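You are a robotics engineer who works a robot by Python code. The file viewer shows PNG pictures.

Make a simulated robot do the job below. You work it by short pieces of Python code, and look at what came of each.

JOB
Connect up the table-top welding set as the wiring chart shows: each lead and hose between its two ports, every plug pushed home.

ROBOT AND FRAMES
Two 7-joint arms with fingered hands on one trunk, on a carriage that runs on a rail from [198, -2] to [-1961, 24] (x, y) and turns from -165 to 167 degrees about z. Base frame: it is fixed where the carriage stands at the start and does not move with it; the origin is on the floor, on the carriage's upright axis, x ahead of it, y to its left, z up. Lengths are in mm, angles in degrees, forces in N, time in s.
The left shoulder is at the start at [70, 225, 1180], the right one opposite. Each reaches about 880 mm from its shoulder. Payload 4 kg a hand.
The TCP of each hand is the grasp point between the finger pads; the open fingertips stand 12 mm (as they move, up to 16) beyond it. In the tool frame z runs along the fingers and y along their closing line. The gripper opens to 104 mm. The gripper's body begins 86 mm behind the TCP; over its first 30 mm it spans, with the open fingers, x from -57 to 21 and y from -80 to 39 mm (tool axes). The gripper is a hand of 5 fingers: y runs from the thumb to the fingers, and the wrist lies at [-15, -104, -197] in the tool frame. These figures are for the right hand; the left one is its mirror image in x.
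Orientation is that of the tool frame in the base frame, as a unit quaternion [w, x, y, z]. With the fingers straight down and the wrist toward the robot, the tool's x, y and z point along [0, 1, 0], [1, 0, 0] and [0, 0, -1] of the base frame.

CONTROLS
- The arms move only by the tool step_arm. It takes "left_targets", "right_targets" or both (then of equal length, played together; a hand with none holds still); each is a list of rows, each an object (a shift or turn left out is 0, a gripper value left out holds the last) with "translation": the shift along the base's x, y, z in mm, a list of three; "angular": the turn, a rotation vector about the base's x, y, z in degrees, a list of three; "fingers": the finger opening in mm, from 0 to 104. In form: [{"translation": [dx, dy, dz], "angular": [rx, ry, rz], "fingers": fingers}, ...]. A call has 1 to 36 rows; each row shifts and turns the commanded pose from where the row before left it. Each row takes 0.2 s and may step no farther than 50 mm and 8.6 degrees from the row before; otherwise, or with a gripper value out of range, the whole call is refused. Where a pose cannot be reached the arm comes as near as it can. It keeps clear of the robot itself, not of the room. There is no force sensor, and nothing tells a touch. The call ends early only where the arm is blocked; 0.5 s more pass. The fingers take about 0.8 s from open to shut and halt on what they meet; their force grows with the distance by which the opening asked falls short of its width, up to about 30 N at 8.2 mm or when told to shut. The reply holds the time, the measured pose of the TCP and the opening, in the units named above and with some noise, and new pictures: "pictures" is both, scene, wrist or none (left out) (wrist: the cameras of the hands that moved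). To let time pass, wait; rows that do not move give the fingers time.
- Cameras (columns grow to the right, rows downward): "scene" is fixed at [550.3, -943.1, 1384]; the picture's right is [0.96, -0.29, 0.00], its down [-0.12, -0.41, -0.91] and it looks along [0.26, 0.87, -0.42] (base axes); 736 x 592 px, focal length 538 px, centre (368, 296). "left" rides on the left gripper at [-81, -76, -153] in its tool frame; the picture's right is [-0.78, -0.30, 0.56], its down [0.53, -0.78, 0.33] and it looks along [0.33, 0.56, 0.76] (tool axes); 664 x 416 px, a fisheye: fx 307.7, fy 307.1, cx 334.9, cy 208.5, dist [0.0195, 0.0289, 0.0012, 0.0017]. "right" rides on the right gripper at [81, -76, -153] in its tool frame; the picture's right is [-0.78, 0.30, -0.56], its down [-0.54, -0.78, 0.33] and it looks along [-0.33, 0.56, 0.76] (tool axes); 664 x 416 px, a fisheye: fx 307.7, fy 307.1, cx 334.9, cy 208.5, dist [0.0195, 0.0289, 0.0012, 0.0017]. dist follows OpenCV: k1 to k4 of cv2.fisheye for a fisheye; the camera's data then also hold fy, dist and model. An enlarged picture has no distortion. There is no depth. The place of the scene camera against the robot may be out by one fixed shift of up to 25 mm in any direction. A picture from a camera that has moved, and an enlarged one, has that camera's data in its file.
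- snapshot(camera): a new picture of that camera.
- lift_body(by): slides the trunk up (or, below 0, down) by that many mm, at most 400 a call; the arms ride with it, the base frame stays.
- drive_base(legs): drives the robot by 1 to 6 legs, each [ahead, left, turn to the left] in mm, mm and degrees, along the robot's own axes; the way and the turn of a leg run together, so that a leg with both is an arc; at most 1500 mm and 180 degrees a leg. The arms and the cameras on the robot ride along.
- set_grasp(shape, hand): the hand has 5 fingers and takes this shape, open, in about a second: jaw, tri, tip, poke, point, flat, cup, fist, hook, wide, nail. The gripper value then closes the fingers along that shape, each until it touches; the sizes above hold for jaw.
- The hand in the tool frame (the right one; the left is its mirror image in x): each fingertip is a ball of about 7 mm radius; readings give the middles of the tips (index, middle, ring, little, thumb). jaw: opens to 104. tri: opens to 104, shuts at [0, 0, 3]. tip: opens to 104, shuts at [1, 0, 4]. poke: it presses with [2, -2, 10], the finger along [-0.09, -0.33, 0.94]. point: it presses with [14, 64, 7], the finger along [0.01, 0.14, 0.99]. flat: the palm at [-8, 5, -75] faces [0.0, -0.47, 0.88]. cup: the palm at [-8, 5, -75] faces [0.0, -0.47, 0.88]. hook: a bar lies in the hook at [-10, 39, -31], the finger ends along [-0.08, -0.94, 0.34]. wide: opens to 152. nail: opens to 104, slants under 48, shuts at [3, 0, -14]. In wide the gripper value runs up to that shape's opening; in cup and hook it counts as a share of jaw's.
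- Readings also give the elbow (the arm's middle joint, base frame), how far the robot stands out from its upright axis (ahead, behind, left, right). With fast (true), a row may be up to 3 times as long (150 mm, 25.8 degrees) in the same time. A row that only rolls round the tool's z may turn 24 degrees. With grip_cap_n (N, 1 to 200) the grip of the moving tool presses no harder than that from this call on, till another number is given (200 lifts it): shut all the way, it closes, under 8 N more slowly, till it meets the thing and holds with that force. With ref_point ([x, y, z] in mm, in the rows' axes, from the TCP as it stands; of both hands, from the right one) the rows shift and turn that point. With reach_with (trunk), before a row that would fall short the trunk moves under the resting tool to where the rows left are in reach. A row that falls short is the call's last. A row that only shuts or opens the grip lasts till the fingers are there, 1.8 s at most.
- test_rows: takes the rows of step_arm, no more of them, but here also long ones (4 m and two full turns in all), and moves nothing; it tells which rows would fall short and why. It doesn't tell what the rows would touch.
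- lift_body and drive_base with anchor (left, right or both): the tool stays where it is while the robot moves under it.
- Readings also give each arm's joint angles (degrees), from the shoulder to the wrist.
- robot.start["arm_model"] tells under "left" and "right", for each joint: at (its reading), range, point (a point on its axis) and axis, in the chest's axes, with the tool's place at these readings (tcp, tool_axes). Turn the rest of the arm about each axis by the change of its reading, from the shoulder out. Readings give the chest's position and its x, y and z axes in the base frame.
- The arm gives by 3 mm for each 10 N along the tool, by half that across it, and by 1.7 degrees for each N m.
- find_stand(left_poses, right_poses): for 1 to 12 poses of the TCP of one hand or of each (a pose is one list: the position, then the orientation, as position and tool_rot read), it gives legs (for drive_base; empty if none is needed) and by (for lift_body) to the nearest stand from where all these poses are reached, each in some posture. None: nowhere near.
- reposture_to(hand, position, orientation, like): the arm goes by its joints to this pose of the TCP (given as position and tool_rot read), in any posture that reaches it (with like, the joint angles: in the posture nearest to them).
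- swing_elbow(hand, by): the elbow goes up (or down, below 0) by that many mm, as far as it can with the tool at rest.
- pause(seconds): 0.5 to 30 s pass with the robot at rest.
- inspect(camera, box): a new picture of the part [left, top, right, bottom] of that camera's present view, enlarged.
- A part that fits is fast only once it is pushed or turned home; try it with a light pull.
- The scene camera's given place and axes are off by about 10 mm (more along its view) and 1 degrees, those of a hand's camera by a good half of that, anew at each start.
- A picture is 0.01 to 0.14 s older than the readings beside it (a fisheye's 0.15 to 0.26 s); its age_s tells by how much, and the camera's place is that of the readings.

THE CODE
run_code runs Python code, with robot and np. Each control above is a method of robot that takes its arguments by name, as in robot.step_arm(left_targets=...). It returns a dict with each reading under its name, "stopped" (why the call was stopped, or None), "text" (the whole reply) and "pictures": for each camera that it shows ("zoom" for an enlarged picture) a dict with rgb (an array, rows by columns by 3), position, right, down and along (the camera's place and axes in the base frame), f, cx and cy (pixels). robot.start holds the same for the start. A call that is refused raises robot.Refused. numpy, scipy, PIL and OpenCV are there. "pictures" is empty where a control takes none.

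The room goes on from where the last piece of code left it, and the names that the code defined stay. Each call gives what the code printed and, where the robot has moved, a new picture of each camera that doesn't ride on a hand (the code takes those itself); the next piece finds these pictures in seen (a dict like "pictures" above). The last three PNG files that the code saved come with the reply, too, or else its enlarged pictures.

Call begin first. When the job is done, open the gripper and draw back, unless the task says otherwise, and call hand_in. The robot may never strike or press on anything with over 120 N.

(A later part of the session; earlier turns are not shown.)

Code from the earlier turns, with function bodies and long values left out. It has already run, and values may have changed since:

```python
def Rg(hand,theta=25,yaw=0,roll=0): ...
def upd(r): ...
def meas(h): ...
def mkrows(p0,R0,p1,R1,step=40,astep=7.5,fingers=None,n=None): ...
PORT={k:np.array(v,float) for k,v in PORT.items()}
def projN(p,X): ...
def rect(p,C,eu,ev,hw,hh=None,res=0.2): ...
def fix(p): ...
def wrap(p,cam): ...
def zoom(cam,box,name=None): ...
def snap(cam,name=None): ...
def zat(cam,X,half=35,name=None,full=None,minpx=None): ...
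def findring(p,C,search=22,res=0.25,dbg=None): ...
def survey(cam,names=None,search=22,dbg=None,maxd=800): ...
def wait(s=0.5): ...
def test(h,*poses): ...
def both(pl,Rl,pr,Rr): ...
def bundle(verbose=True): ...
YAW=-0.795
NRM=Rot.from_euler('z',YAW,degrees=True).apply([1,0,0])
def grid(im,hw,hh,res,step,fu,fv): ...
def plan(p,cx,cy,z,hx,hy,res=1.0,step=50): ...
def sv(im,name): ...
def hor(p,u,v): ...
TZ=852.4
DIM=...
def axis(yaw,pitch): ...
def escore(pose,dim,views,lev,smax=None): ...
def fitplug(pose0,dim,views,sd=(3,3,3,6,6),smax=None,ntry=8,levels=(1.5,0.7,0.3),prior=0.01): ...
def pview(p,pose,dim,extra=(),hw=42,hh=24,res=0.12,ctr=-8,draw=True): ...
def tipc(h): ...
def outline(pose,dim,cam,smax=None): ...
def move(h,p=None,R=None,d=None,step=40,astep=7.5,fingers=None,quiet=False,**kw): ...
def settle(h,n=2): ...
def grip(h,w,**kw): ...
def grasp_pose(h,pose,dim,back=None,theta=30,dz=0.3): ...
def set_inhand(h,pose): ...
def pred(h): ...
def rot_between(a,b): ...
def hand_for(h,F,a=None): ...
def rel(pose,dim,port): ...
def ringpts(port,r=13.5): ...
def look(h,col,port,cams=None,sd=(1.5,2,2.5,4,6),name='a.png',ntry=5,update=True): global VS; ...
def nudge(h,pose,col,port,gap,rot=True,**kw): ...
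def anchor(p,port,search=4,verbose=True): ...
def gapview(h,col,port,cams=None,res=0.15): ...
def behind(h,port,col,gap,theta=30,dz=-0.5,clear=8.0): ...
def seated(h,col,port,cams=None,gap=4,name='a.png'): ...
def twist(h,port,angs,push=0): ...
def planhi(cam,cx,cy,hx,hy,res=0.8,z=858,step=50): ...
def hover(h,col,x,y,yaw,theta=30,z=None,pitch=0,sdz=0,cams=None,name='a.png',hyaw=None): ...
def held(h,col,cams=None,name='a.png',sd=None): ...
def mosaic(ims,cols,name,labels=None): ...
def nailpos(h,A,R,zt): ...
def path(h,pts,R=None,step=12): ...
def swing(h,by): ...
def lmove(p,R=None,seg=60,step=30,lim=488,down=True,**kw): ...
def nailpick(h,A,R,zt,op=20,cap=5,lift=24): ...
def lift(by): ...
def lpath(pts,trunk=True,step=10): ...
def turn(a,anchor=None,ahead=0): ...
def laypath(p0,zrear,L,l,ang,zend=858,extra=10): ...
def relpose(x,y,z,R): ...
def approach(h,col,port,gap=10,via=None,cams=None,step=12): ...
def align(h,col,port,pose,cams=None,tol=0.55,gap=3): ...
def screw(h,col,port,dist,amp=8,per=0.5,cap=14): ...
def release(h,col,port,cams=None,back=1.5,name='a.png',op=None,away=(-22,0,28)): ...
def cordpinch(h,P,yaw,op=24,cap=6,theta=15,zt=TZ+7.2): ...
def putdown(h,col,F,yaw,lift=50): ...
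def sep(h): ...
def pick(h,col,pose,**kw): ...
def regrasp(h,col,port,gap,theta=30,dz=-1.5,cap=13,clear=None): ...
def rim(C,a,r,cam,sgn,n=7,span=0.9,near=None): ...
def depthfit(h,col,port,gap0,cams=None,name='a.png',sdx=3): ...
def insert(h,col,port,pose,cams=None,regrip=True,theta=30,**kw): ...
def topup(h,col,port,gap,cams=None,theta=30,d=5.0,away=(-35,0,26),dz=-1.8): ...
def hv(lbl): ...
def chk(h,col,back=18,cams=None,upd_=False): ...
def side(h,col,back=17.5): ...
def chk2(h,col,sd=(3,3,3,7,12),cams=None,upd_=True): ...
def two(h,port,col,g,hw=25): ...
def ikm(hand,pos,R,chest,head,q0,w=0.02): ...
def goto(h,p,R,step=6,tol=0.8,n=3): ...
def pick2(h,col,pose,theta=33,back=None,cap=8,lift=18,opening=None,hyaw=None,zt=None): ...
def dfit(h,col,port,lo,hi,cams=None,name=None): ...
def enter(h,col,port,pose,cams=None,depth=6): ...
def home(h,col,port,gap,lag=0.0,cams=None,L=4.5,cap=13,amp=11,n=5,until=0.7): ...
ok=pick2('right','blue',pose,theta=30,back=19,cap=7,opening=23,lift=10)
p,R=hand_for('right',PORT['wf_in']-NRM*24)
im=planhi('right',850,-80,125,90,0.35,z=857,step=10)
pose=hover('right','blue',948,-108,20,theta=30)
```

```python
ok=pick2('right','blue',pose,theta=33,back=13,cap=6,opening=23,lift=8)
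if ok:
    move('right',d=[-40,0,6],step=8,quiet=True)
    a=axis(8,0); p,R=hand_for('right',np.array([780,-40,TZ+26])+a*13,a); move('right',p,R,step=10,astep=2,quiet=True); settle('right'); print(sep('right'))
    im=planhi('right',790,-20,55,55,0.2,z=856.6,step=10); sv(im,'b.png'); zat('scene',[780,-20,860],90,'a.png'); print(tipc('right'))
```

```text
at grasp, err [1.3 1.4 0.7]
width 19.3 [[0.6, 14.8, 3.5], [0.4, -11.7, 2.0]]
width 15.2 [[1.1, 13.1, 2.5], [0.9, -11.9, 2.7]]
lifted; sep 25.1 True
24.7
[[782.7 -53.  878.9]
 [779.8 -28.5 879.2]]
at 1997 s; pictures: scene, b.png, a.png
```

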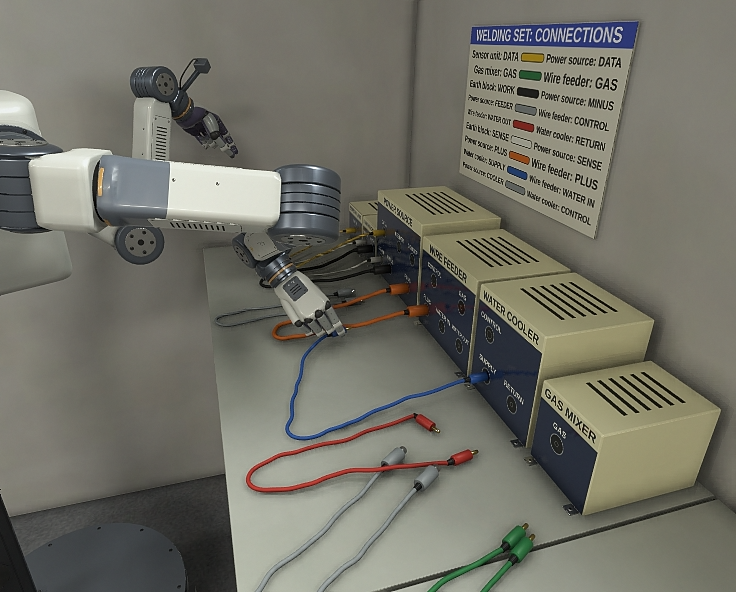

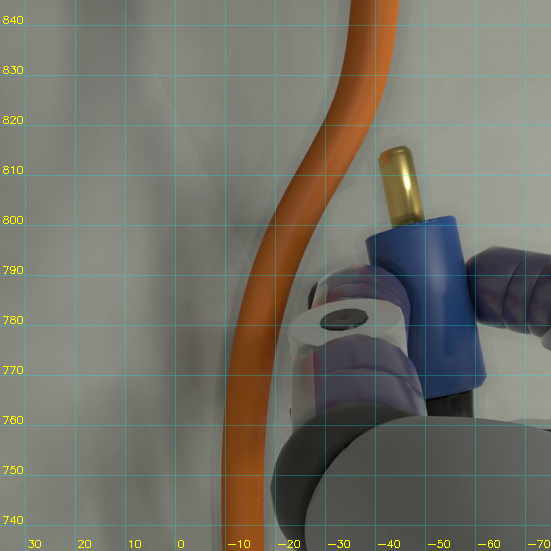

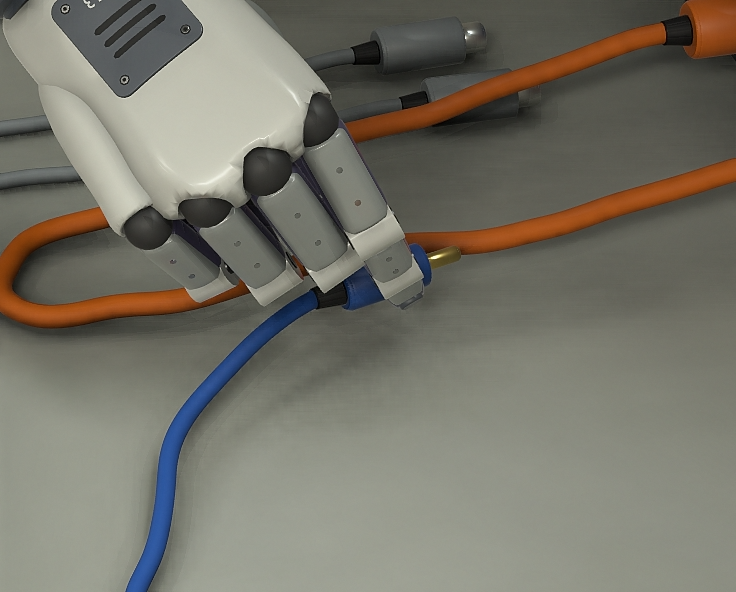

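```python
a=axis(18,0); p,R=hand_for('right',np.array([757,-13.5,TZ+25])+a*13,a); goto('right',p,R); ims=[zat('right',tipc('right').mean(0),40)['rgb']]
print(tipc('right').mean(0))
move('right',d=[0,0,-8],step=3,quiet=True); settle('right'); ims+=[side('right','blue')]; print(tipc('right').mean(0))
grip('right',0,grip_cap_n=1); wait()
move('right',d=[0,0,-4],step=1.5,quiet=True); settle('right'); ims+=[side('right','blue')]; print(tipc('right').mean(0),sep('right'))
ims+=[zat('right',tipc('right').mean(0),40)['rgb']]
mosaic(ims,2,'a.png')
```

```text
[758.7 -14.5 876.4]
[758.3 -17.  873.4]
width 8.2 [[0.9, 9.9, 3.3], [0.9, -7.0, 1.6]]
[758.5 -14.2 865.2] 29.8
at 2015 s; pictures: scene, a.png
```

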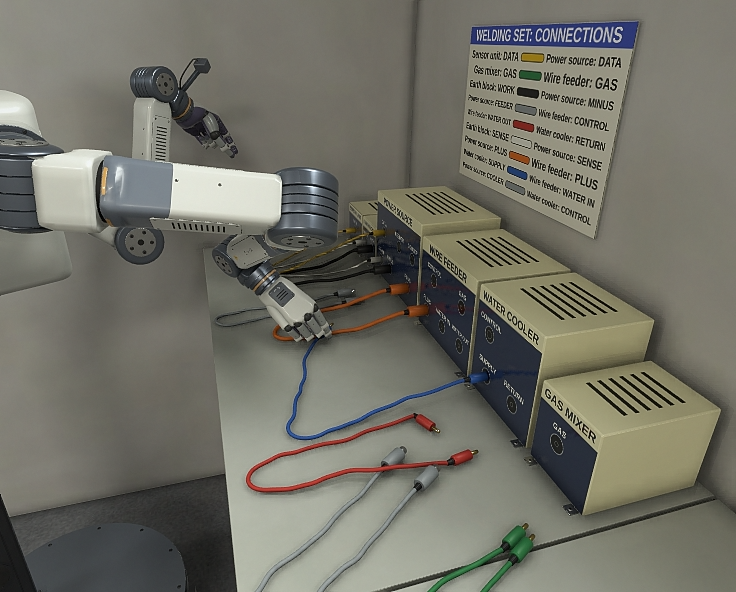

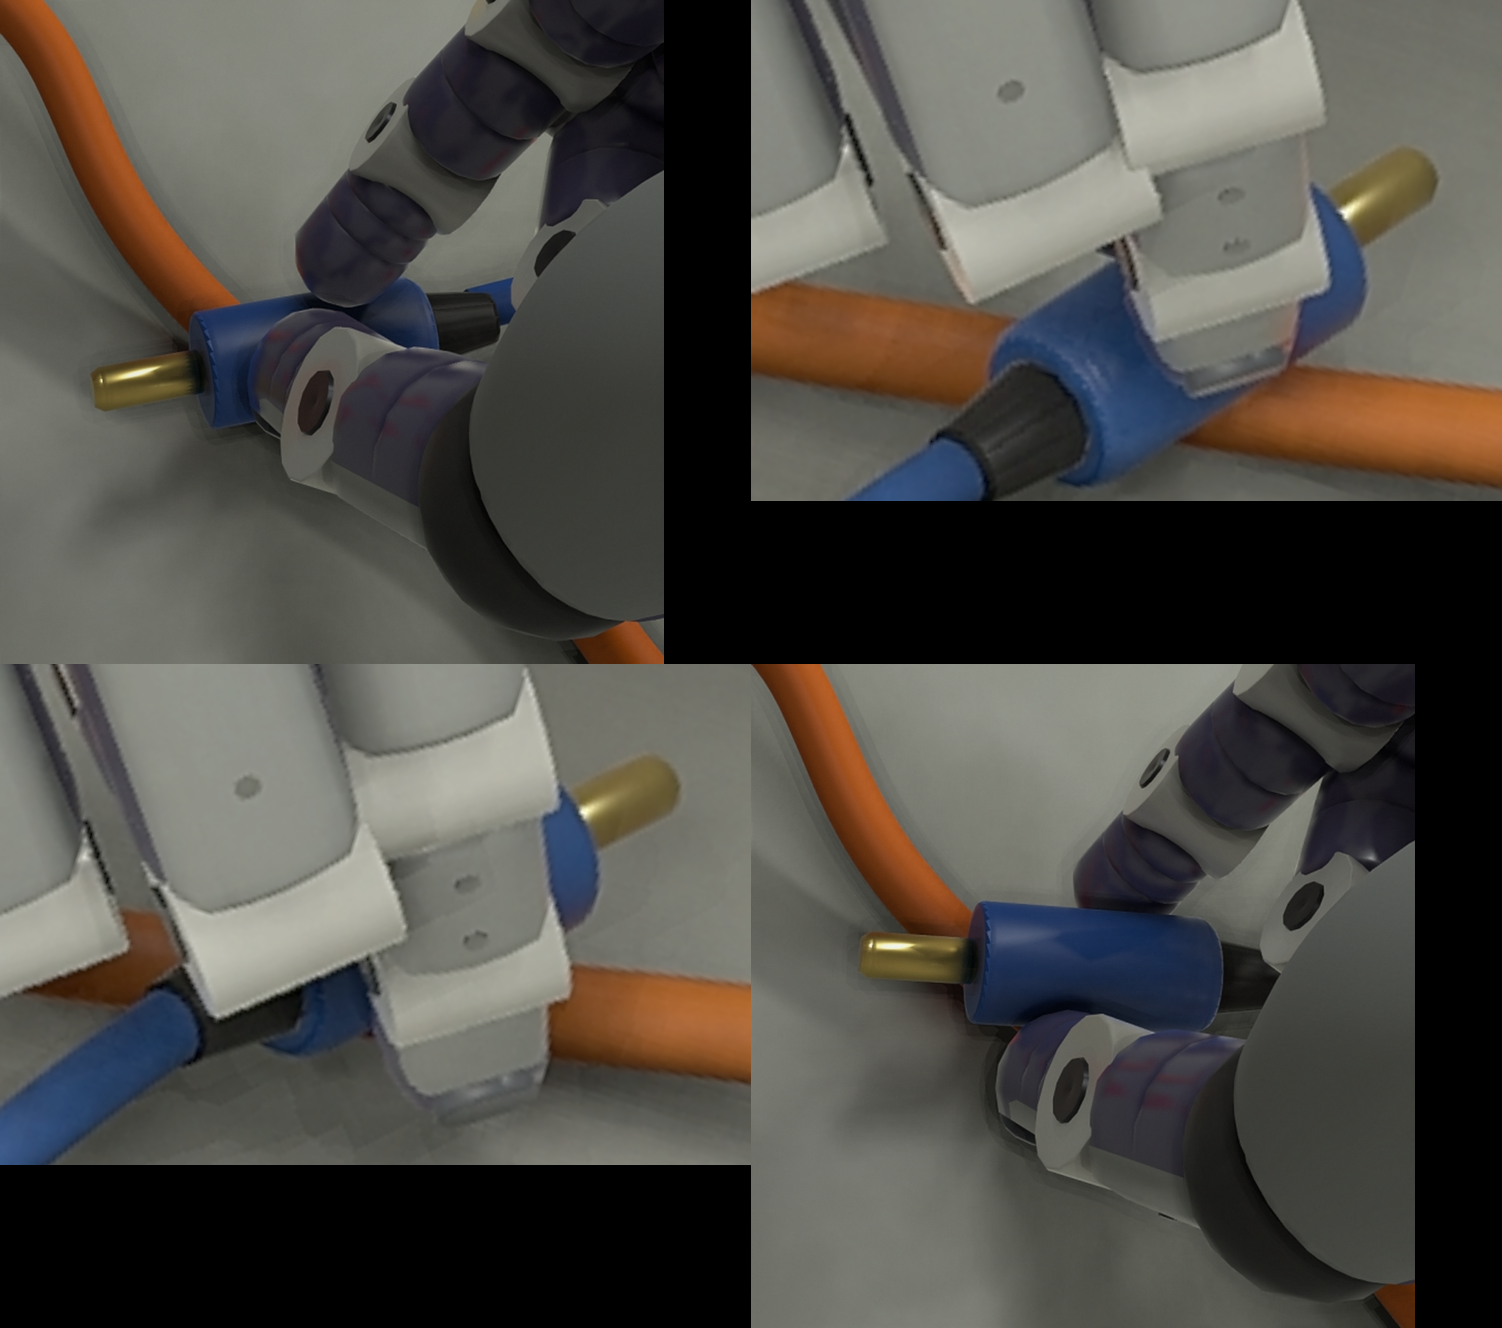

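```python
grip('right',26); move('right',d=[-12,-4,42],step=8,quiet=True); settle('right')
X=np.array([760,-12,866]); vs=[zat(c,X,50) for c in('right','scene')]
ps,sc=fitplug(np.array([770,-5,871,38,10.]),DIM['blue'],vs,sd=(5,5,4,10,8),ntry=16,levels=(3,1.5,0.7,0.3)); print(ps,sc)
mosaic([pview(v,ps,DIM['blue'],hw=50,hh=35,res=0.15,ctr=-15) for v in vs],2,'a.png')
im=planhi('right',765,-12,55,55,0.2,z=856.6,step=10); sv(im,'b.png')
```

```text
width 28.8 [[0.0, 20.9, 4.0], [-0.2, -21.4, 2.8]]
[759.5  -7.8 876.6  54.2  11.8] 0.5761057923828559
at 2019 s; pictures: scene, a.png, b.png
```

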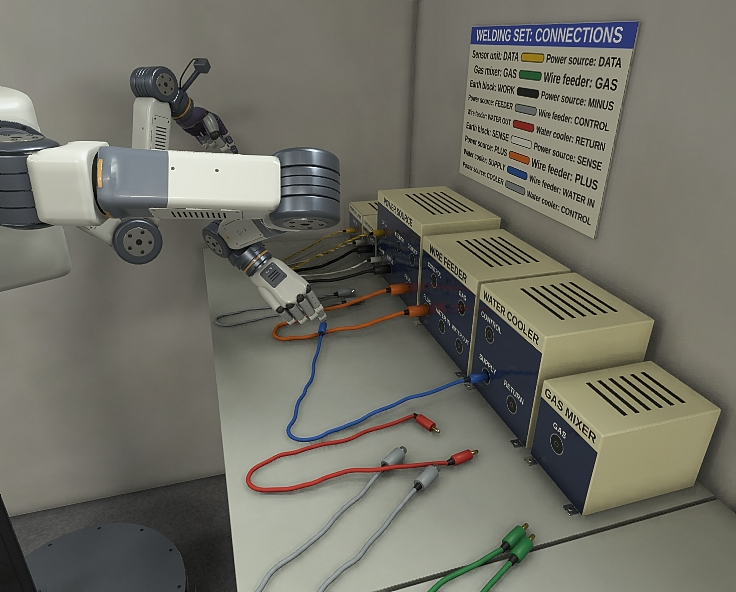

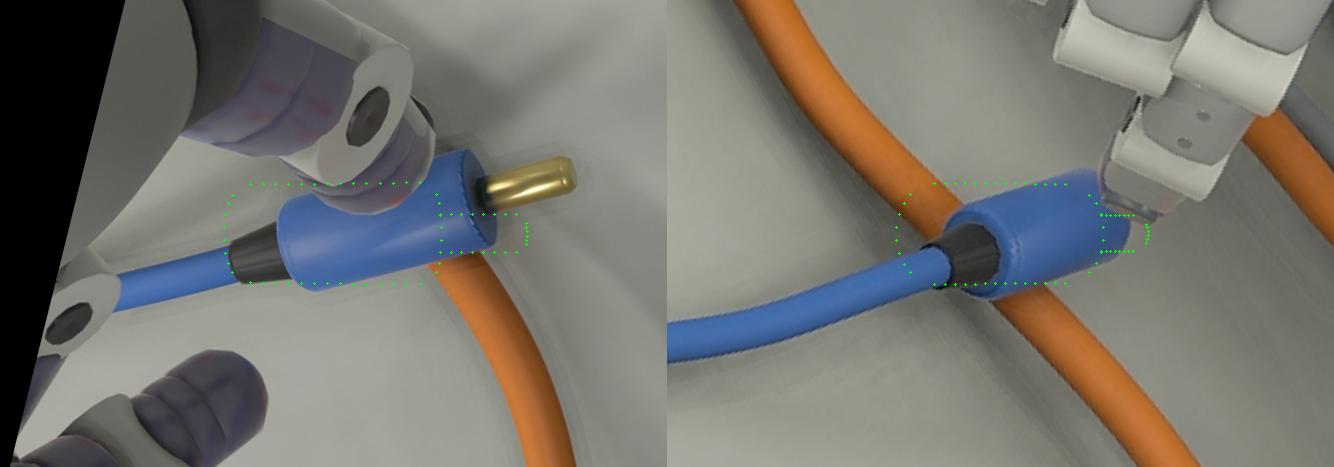

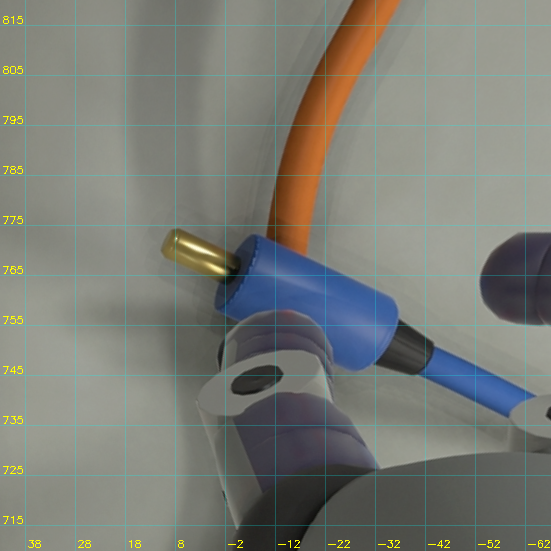

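```python
R=Rg('right',28,50); print(test('right',([735,-40,925],R),([757,-13,864],R)))
move('right',[735,-42,920],R,step=12,astep=5,quiet=True); settle('right')
vs=[zat(c,X,50) for c in('right','scene')]
ps,sc=fitplug(np.array([763,0,871,66,12.]),DIM['blue'],vs,sd=(3,3,3,5,6),ntry=16,levels=(2,1.0,0.5,0.3)); print(ps,sc)
mosaic([pview(v,ps,DIM['blue'],hw=50,hh=35,res=0.15,ctr=-15) for v in vs],2,'a.png')
im=planhi('right',765,-12,55,55,0.2,z=856.6,step=10); sv(im,'b.png')
```

```text
every row is in reach
[759.9   1.  875.1  69.2  11.5] 1.322892359130437
at 2022 s; pictures: scene, a.png, b.png
```

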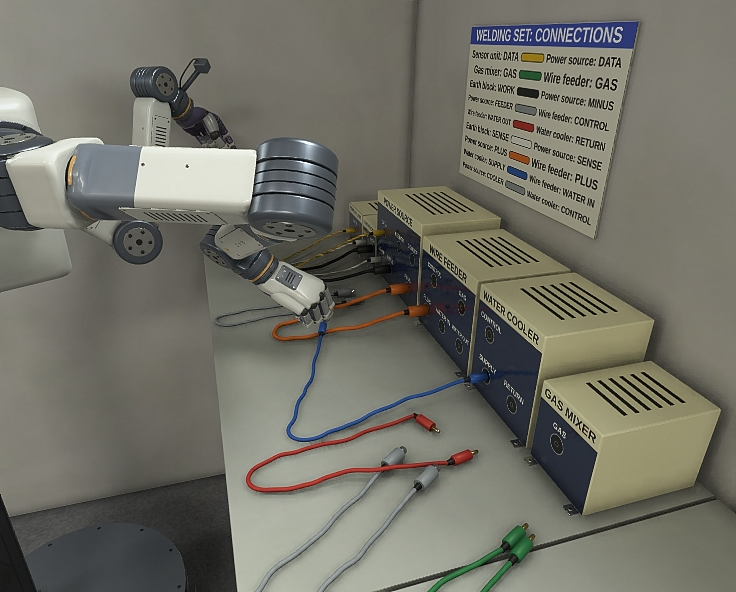

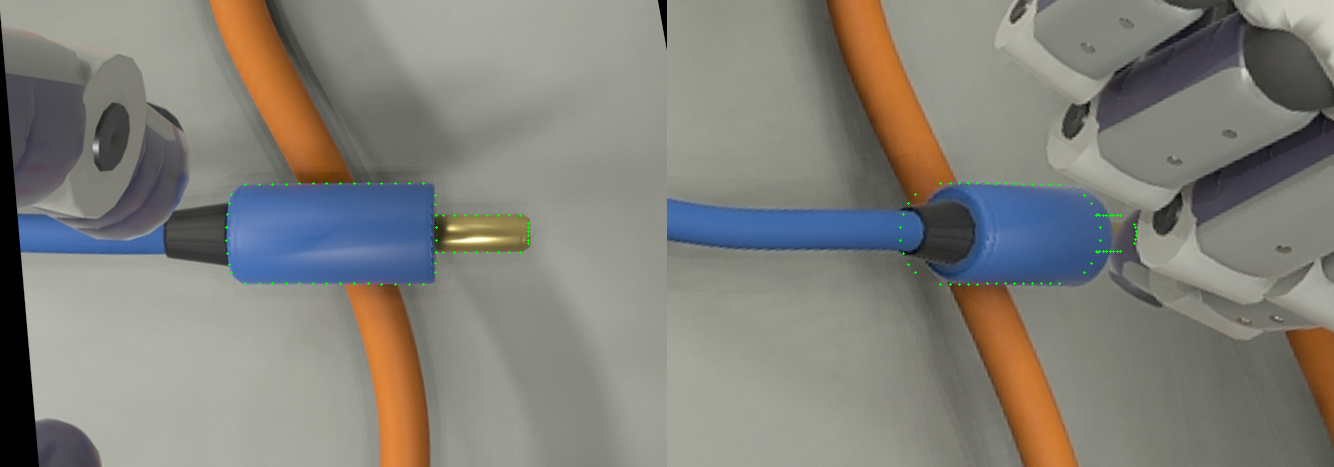

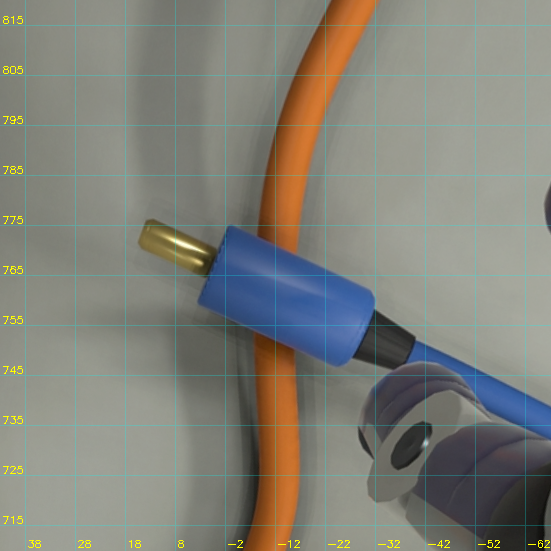

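```python
R=Rg('right',36,52); G=ps[:3]-axis(*ps[3:5])*13; G[2]-=7.5; pg=G-R.apply([0,0,3.2]); print(G)
move('right',pg+[0,0,30],R,step=12,fingers=26,quiet=True); settle('right'); goto('right',pg+[0,0,12],R); print(goto('right',pg,R,step=4,n=1))
ims=[zat('right',tipc('right').mean(0),40)['rgb']]
grip('right',0,grip_cap_n=7); wait(); print(sep('right')); ims+=[zat('right',tipc('right').mean(0),40)['rgb']]
move('right',d=[0,0,14],step=4,quiet=True); wait(1.5); print(sep('right')); ims+=[zat('right',tipc('right').mean(0),40)['rgb'],zat('scene',tipc('right').mean(0),40)['rgb']]
mosaic(ims,2,'a.png')
```

```text
[755.4 -10.9 865. ]
[-0.3  0.   2.7]
width 0.0 [[1.0, 8.8, 5.3], [-0.3, -16.2, 5.6]]
23.6
21.8
at 2039 s; pictures: scene, a.png
```

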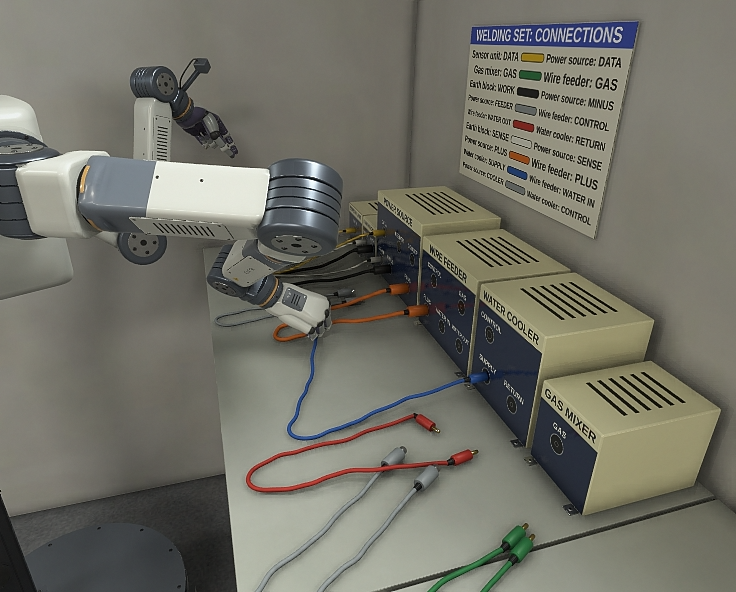

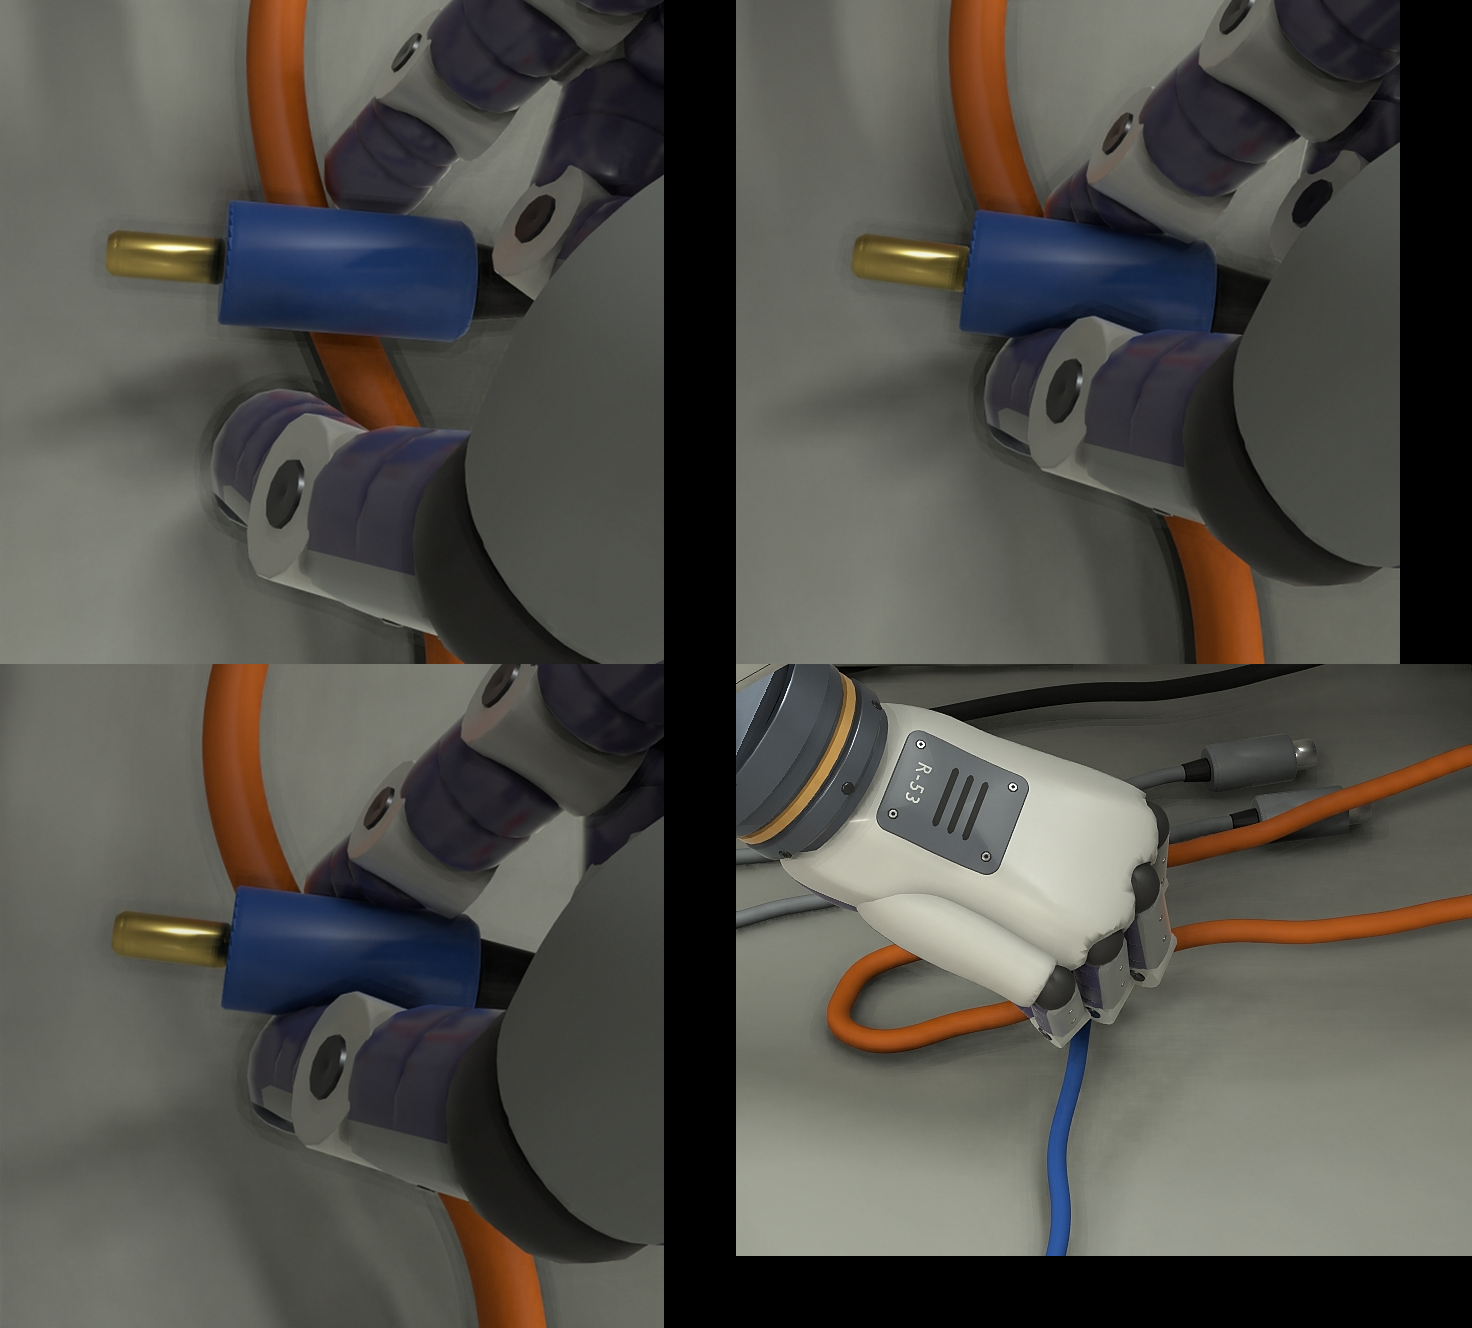

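```python
move('right',d=[0,0,-14],step=4,quiet=True); grip('right',20); wait(); ims=[zat('right',tipc('right').mean(0),40)['rgb']]; print(tipc('right').mean(0))
move('right',d=[0,0,4.5],step=2,quiet=True); wait(); ims+=[zat('right',tipc('right').mean(0),40)['rgb']]; print(tipc('right').mean(0))
grip('right',0,grip_cap_n=7); wait(); print(sep('right')); ims+=[zat('right',tipc('right').mean(0),40)['rgb']]
move('right',d=[0,0,12],step=4,quiet=True); wait(1.5); print(sep('right')); ims+=[zat('right',tipc('right').mean(0),40)['rgb']]
mosaic(ims,2,'a.png')
```

```text
width 21.8 [[0.3, 17.3, 3.2], [0.2, -18.9, 3.0]]
[755.3 -11.2 863.1]
[756.3 -11.  869. ]
width 7.1 [[0.8, 12.0, 5.9], [0.1, -14.0, 3.5]]
25.0
25.0
at 2048 s; pictures: scene, a.png
```

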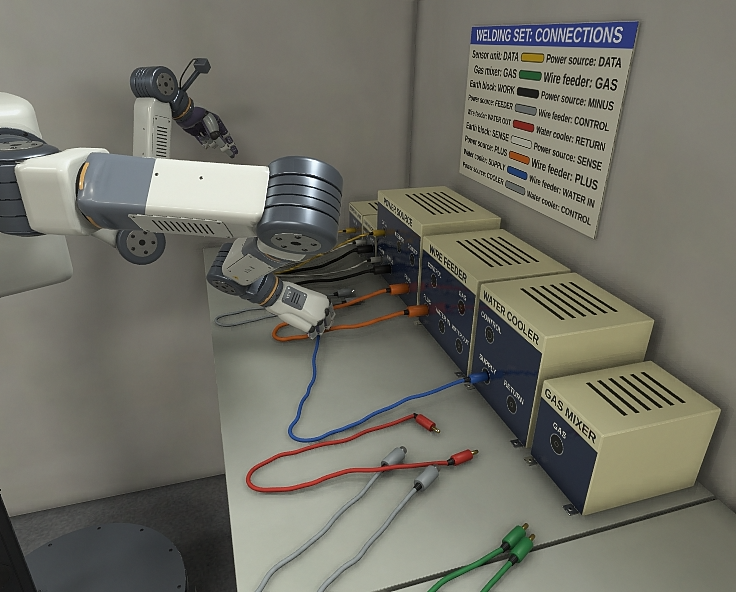

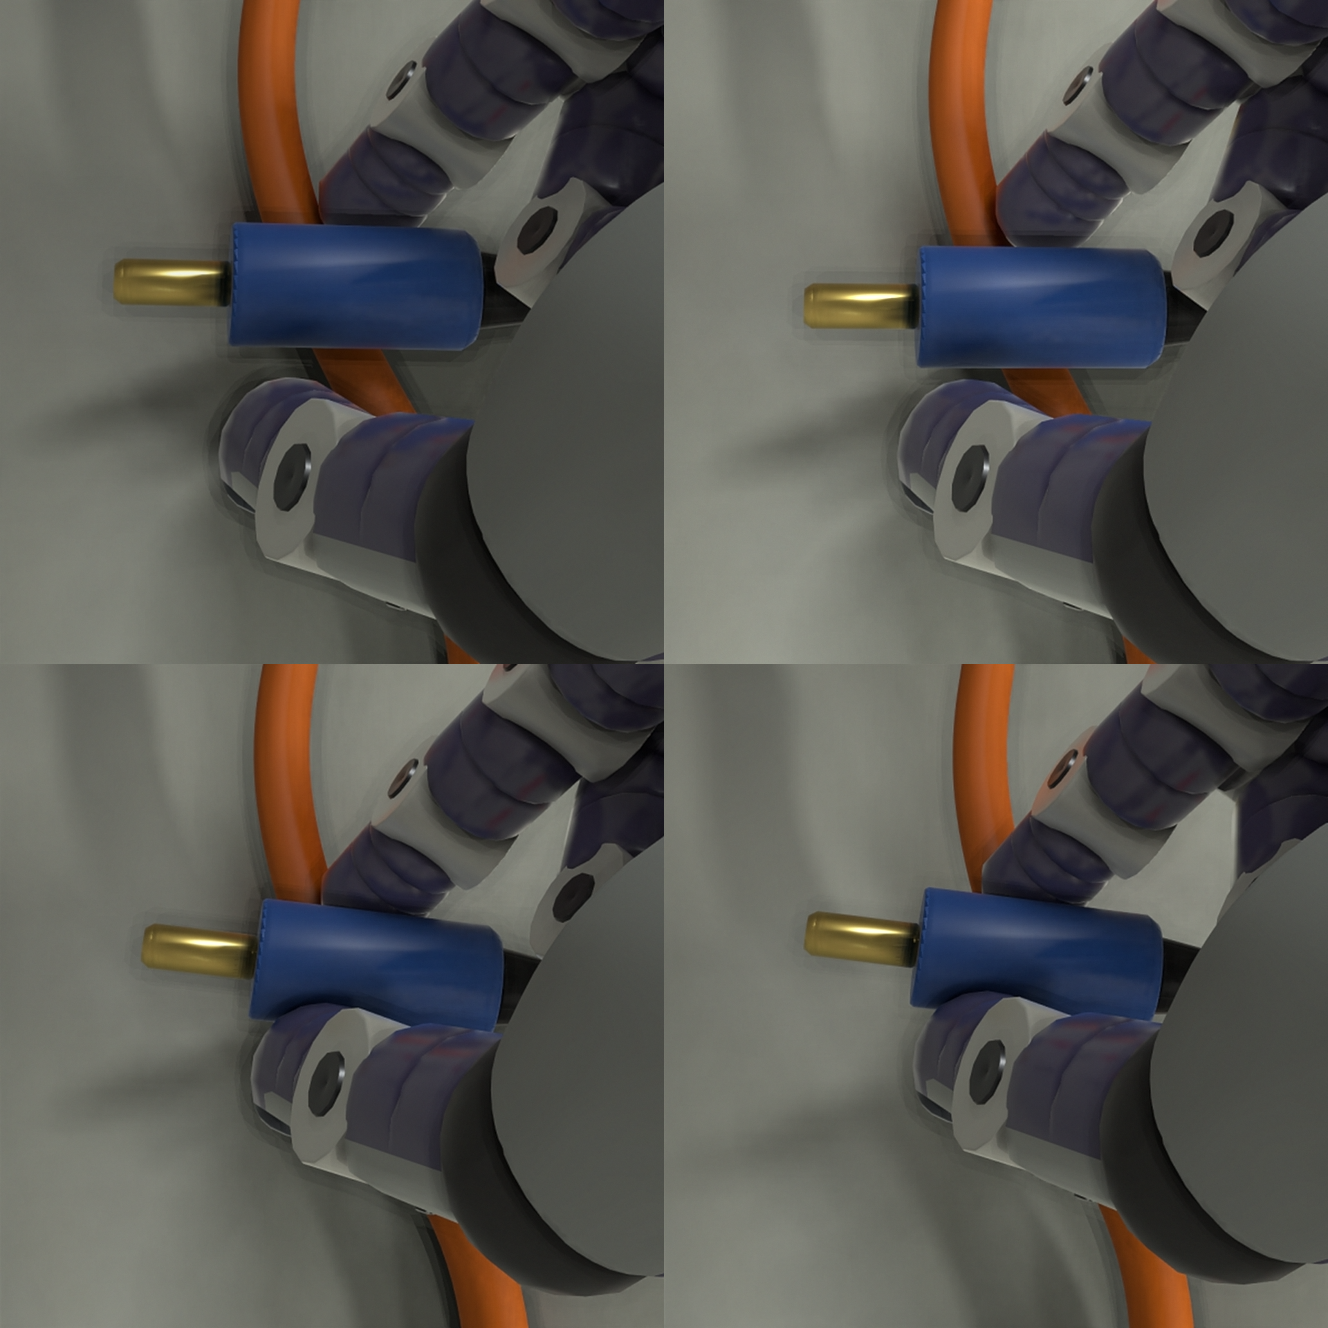

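```python
c=tipc('right').mean(0); a=axis(66,10); set_inhand('right',np.r_[c+a*11+[0,0,5.5],66,10])
ims=chk2('right','blue',sd=(3,3,3,6,8))
move('right',[820,-70,884],Rg('right',33,25),step=10,astep=3,quiet=True); print(sep('right'))
move('right',[885,-110,885],Rg('right',30,-5),step=10,astep=3,quiet=True); print(sep('right'))
ims+=chk2('right','blue',sd=(3,3,3,8,10)); mosaic(ims,2,'a.png')
```

```text
fit [759.5  -0.2 885.6  67.1  11.6] moved in hand [ 0.9 -1.3 -2.2  1.1  1.6] sep 25.0 0.95
25.0
25.0
fit [ 900.  -108.4  886.4    8.9    4.3] moved in hand [ 0.1  0.5  2.5 -0.8 -1.4] sep 25.0 1.06
at 2054 s; pictures: scene, a.png
```

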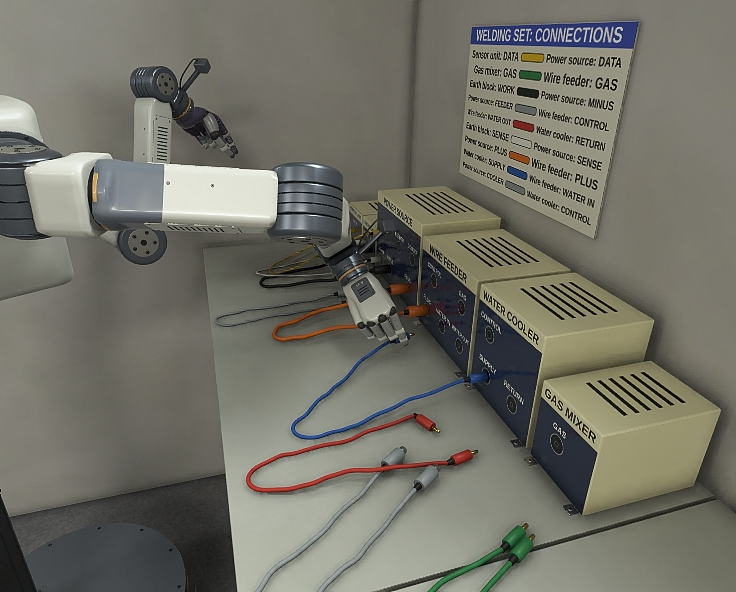

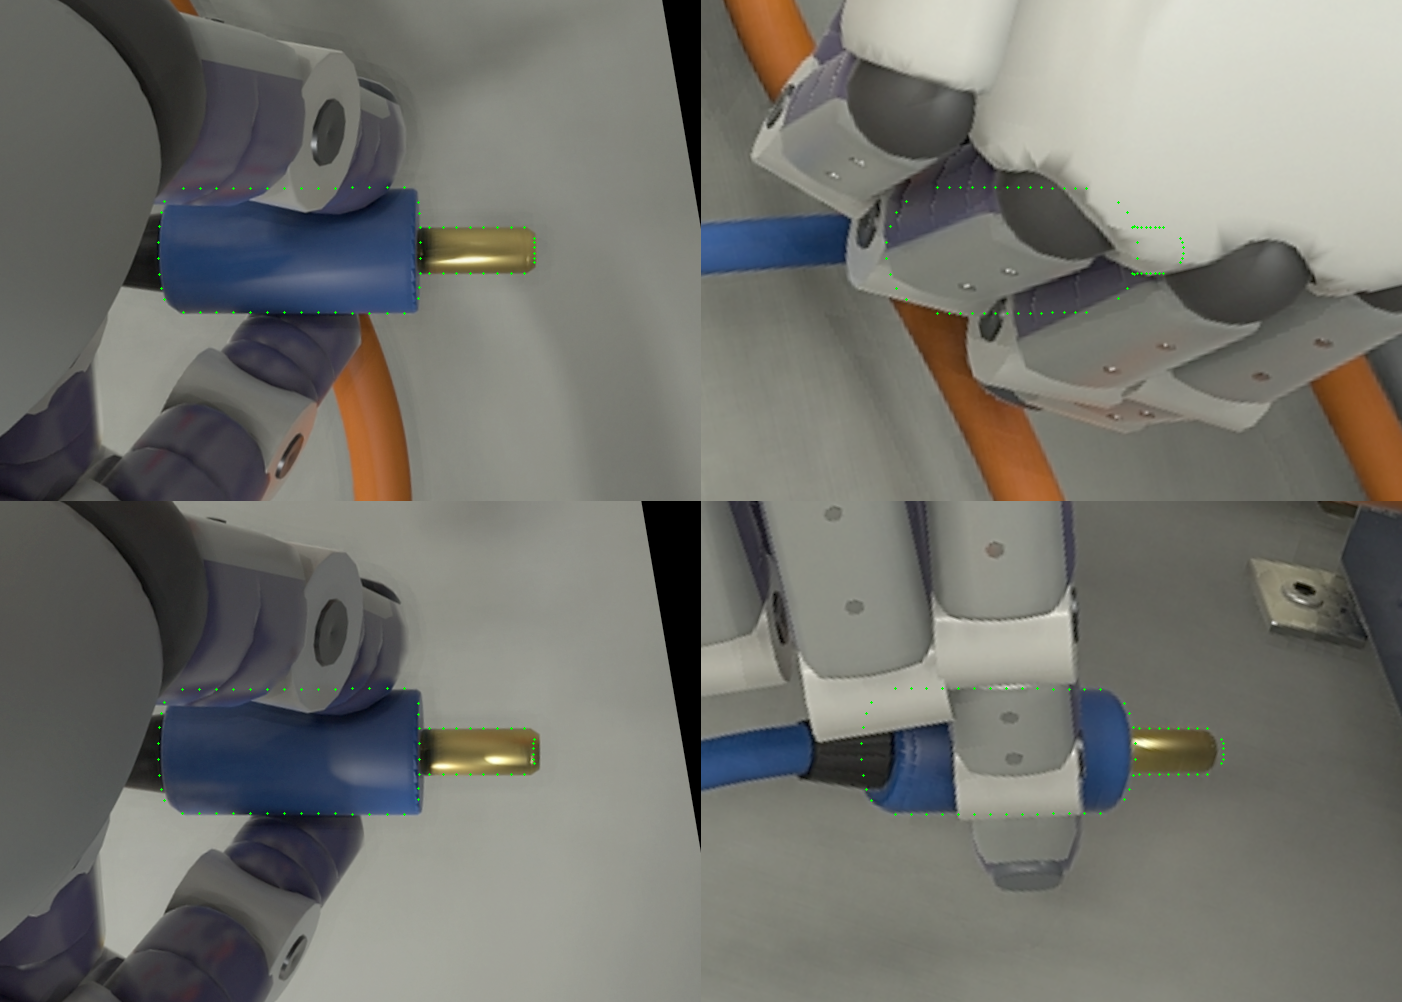

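```python
a=axis(YAW+1.5,1.5); p,R=hand_for('right',PORT['wf_in']-NRM*13-a*14,a); print(p)
move('right',[905,p[1],p[2]],R,step=8,astep=3,quiet=True); move('right',p,R,step=8,quiet=True); settle('right',3)
pose=look('right','blue','wf_in',sd=(2,2,2.5,4,5),ntry=8)
for k in range(3):
    r=rel(pose,DIM['blue'],'wf_in')
    if np.hypot(r[1],r[2])<0.6: break
    nudge('right',pose,'blue','wf_in',11,rot=False); settle('right',3)
    pose=look('right','blue','wf_in',sd=(1.2,1.2,1.2,2,3),ntry=4)
print(sep('right'))
```

```text
[ 926.4 -111.8  894.4]
ring right [0.5 0.1] 0.47; ring scene [-0.2 -0. ] 0.92; pred [-11.9  -0.8   0.5   1.4   1.4] seen [gap,left,up,yaw,pitch] [-11.2  -0.8  -1.1   1.6   2.1] score 1.07
ring right [0.7 0.7] 0.42; ring scene [-0.2 -0. ] 0.92; pred [-10.2  -0.1   1.4   1.6   2.1] seen [gap,left,up,yaw,pitch] [-10.8   0.1  -0.1   1.6   2.1] score 1.05
25.0
at 2060 s; pictures: scene, a.png
```

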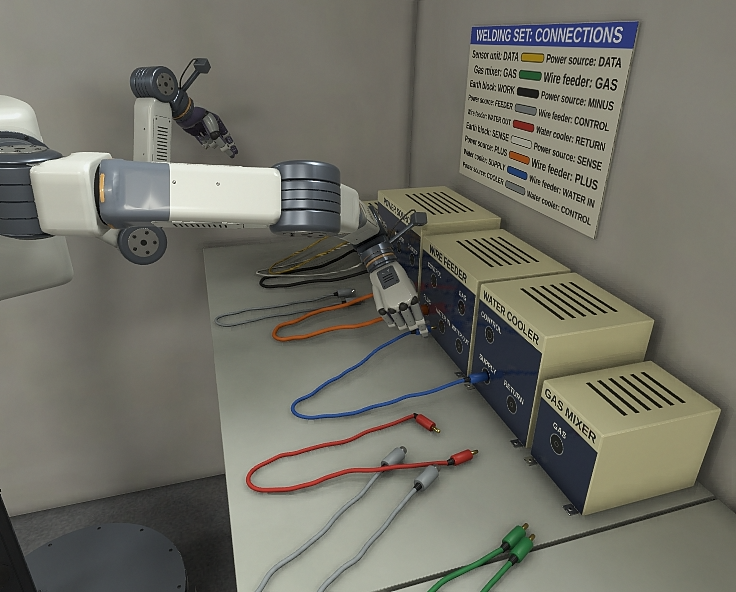

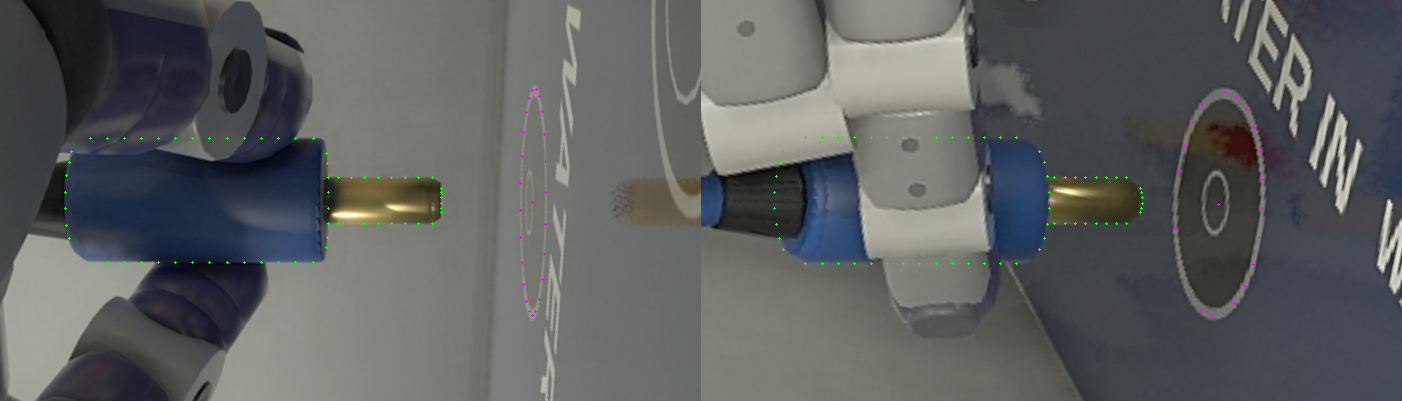

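```python
def straight(h,d,step=1.5):
    d=np.array(d,float); n=max(1,int(np.ceil(np.linalg.norm(d)/step))); p0=meas(h)[0]
    r=upd(robot.step_arm(**{h+'_targets':[{'translation':(d/n).tolist()}]*n},pictures='none'))
    if r.get('stopped') or 'out of reach' in r['text']: print(r['text'])
    print('moved',settle(h)[0]-p0,'sep %.1f'%sep(h))
straight('right',NRM*8.5,3); ims=two('right','wf_in','blue',16)
straight('right',NRM*11); ims+=two('right','wf_in','blue',16); mosaic(ims,2,'a.png')
g,im=dfit('right','blue','wf_in',4,15,cams=['scene'],name='b.png')
```

```text
moved [ 7.1  0.5 -2.6] sep 25.0
moved [10.  -1.2  0.4] sep 24.9
wf_in gap 10.8 yaw 4.0 pitch 1.5 score 0.9
at 2065 s; pictures: scene, a.png, b.png
```

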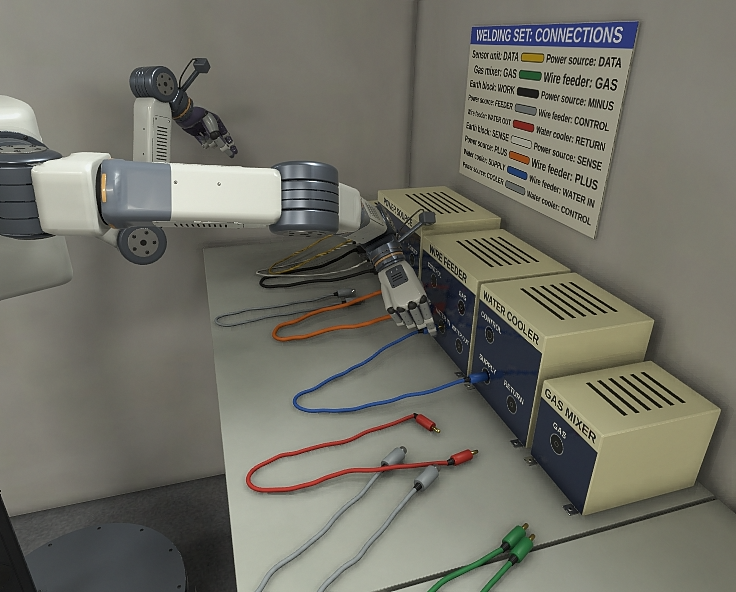

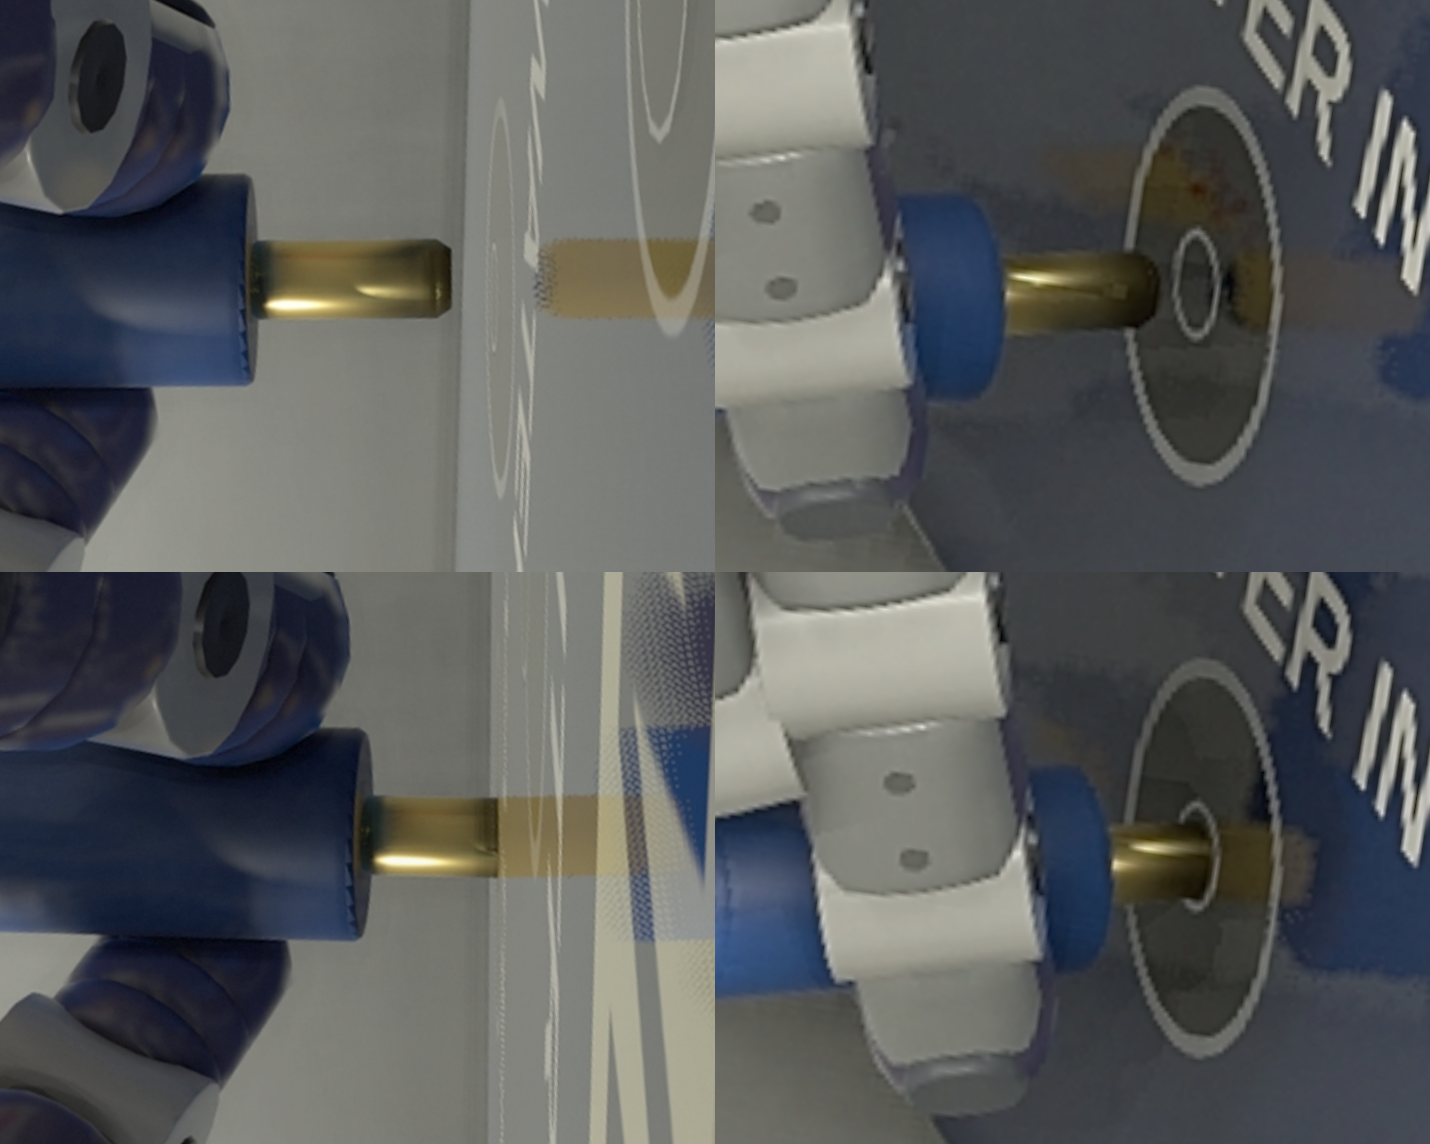

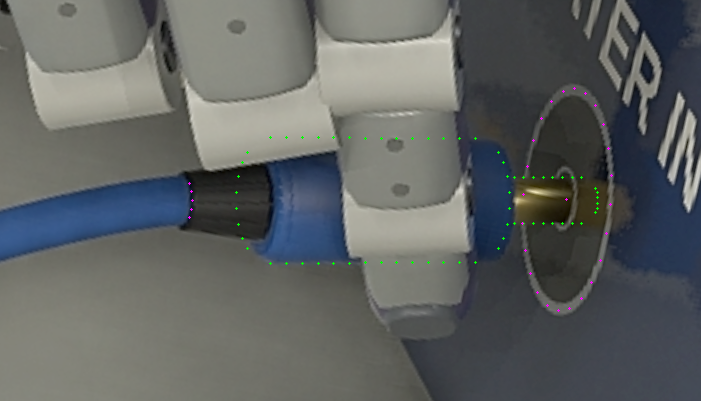

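```python
def screw1(h,col,port,dist,amp=15,cyc=3,cap=8,sgn=1):
    p,R=meas(h); ref=PORT[port]-p; ref=ref-NRM*(ref@NRM); angs=[sgn*amp/3*s for s in (1,1,1,-1,-1,-1)]*cyc
    rows=[{'angular':(NRM*a).tolist(),'translation':(NRM*dist/len(angs)).tolist()} for a in angs]
    r=upd(robot.step_arm(**{h+'_targets':rows},ref_point=ref.tolist(),grip_cap_n=cap,pictures='none'))
    if r.get('stopped') or 'out of reach' in r['text']: print(r['text'])
    print('screw',dist,'hand moved',settle(h)[0]-p,'sep %.1f'%sep(h))
screw1('right','blue','wf_in',3.0); ims=two('right','wf_in','blue',16); mosaic(ims,2,'a.png')
```

```text
screw 3.0 hand moved [3.2 1.  0. ] sep 24.5
at 2070 s; pictures: scene, a.png
```

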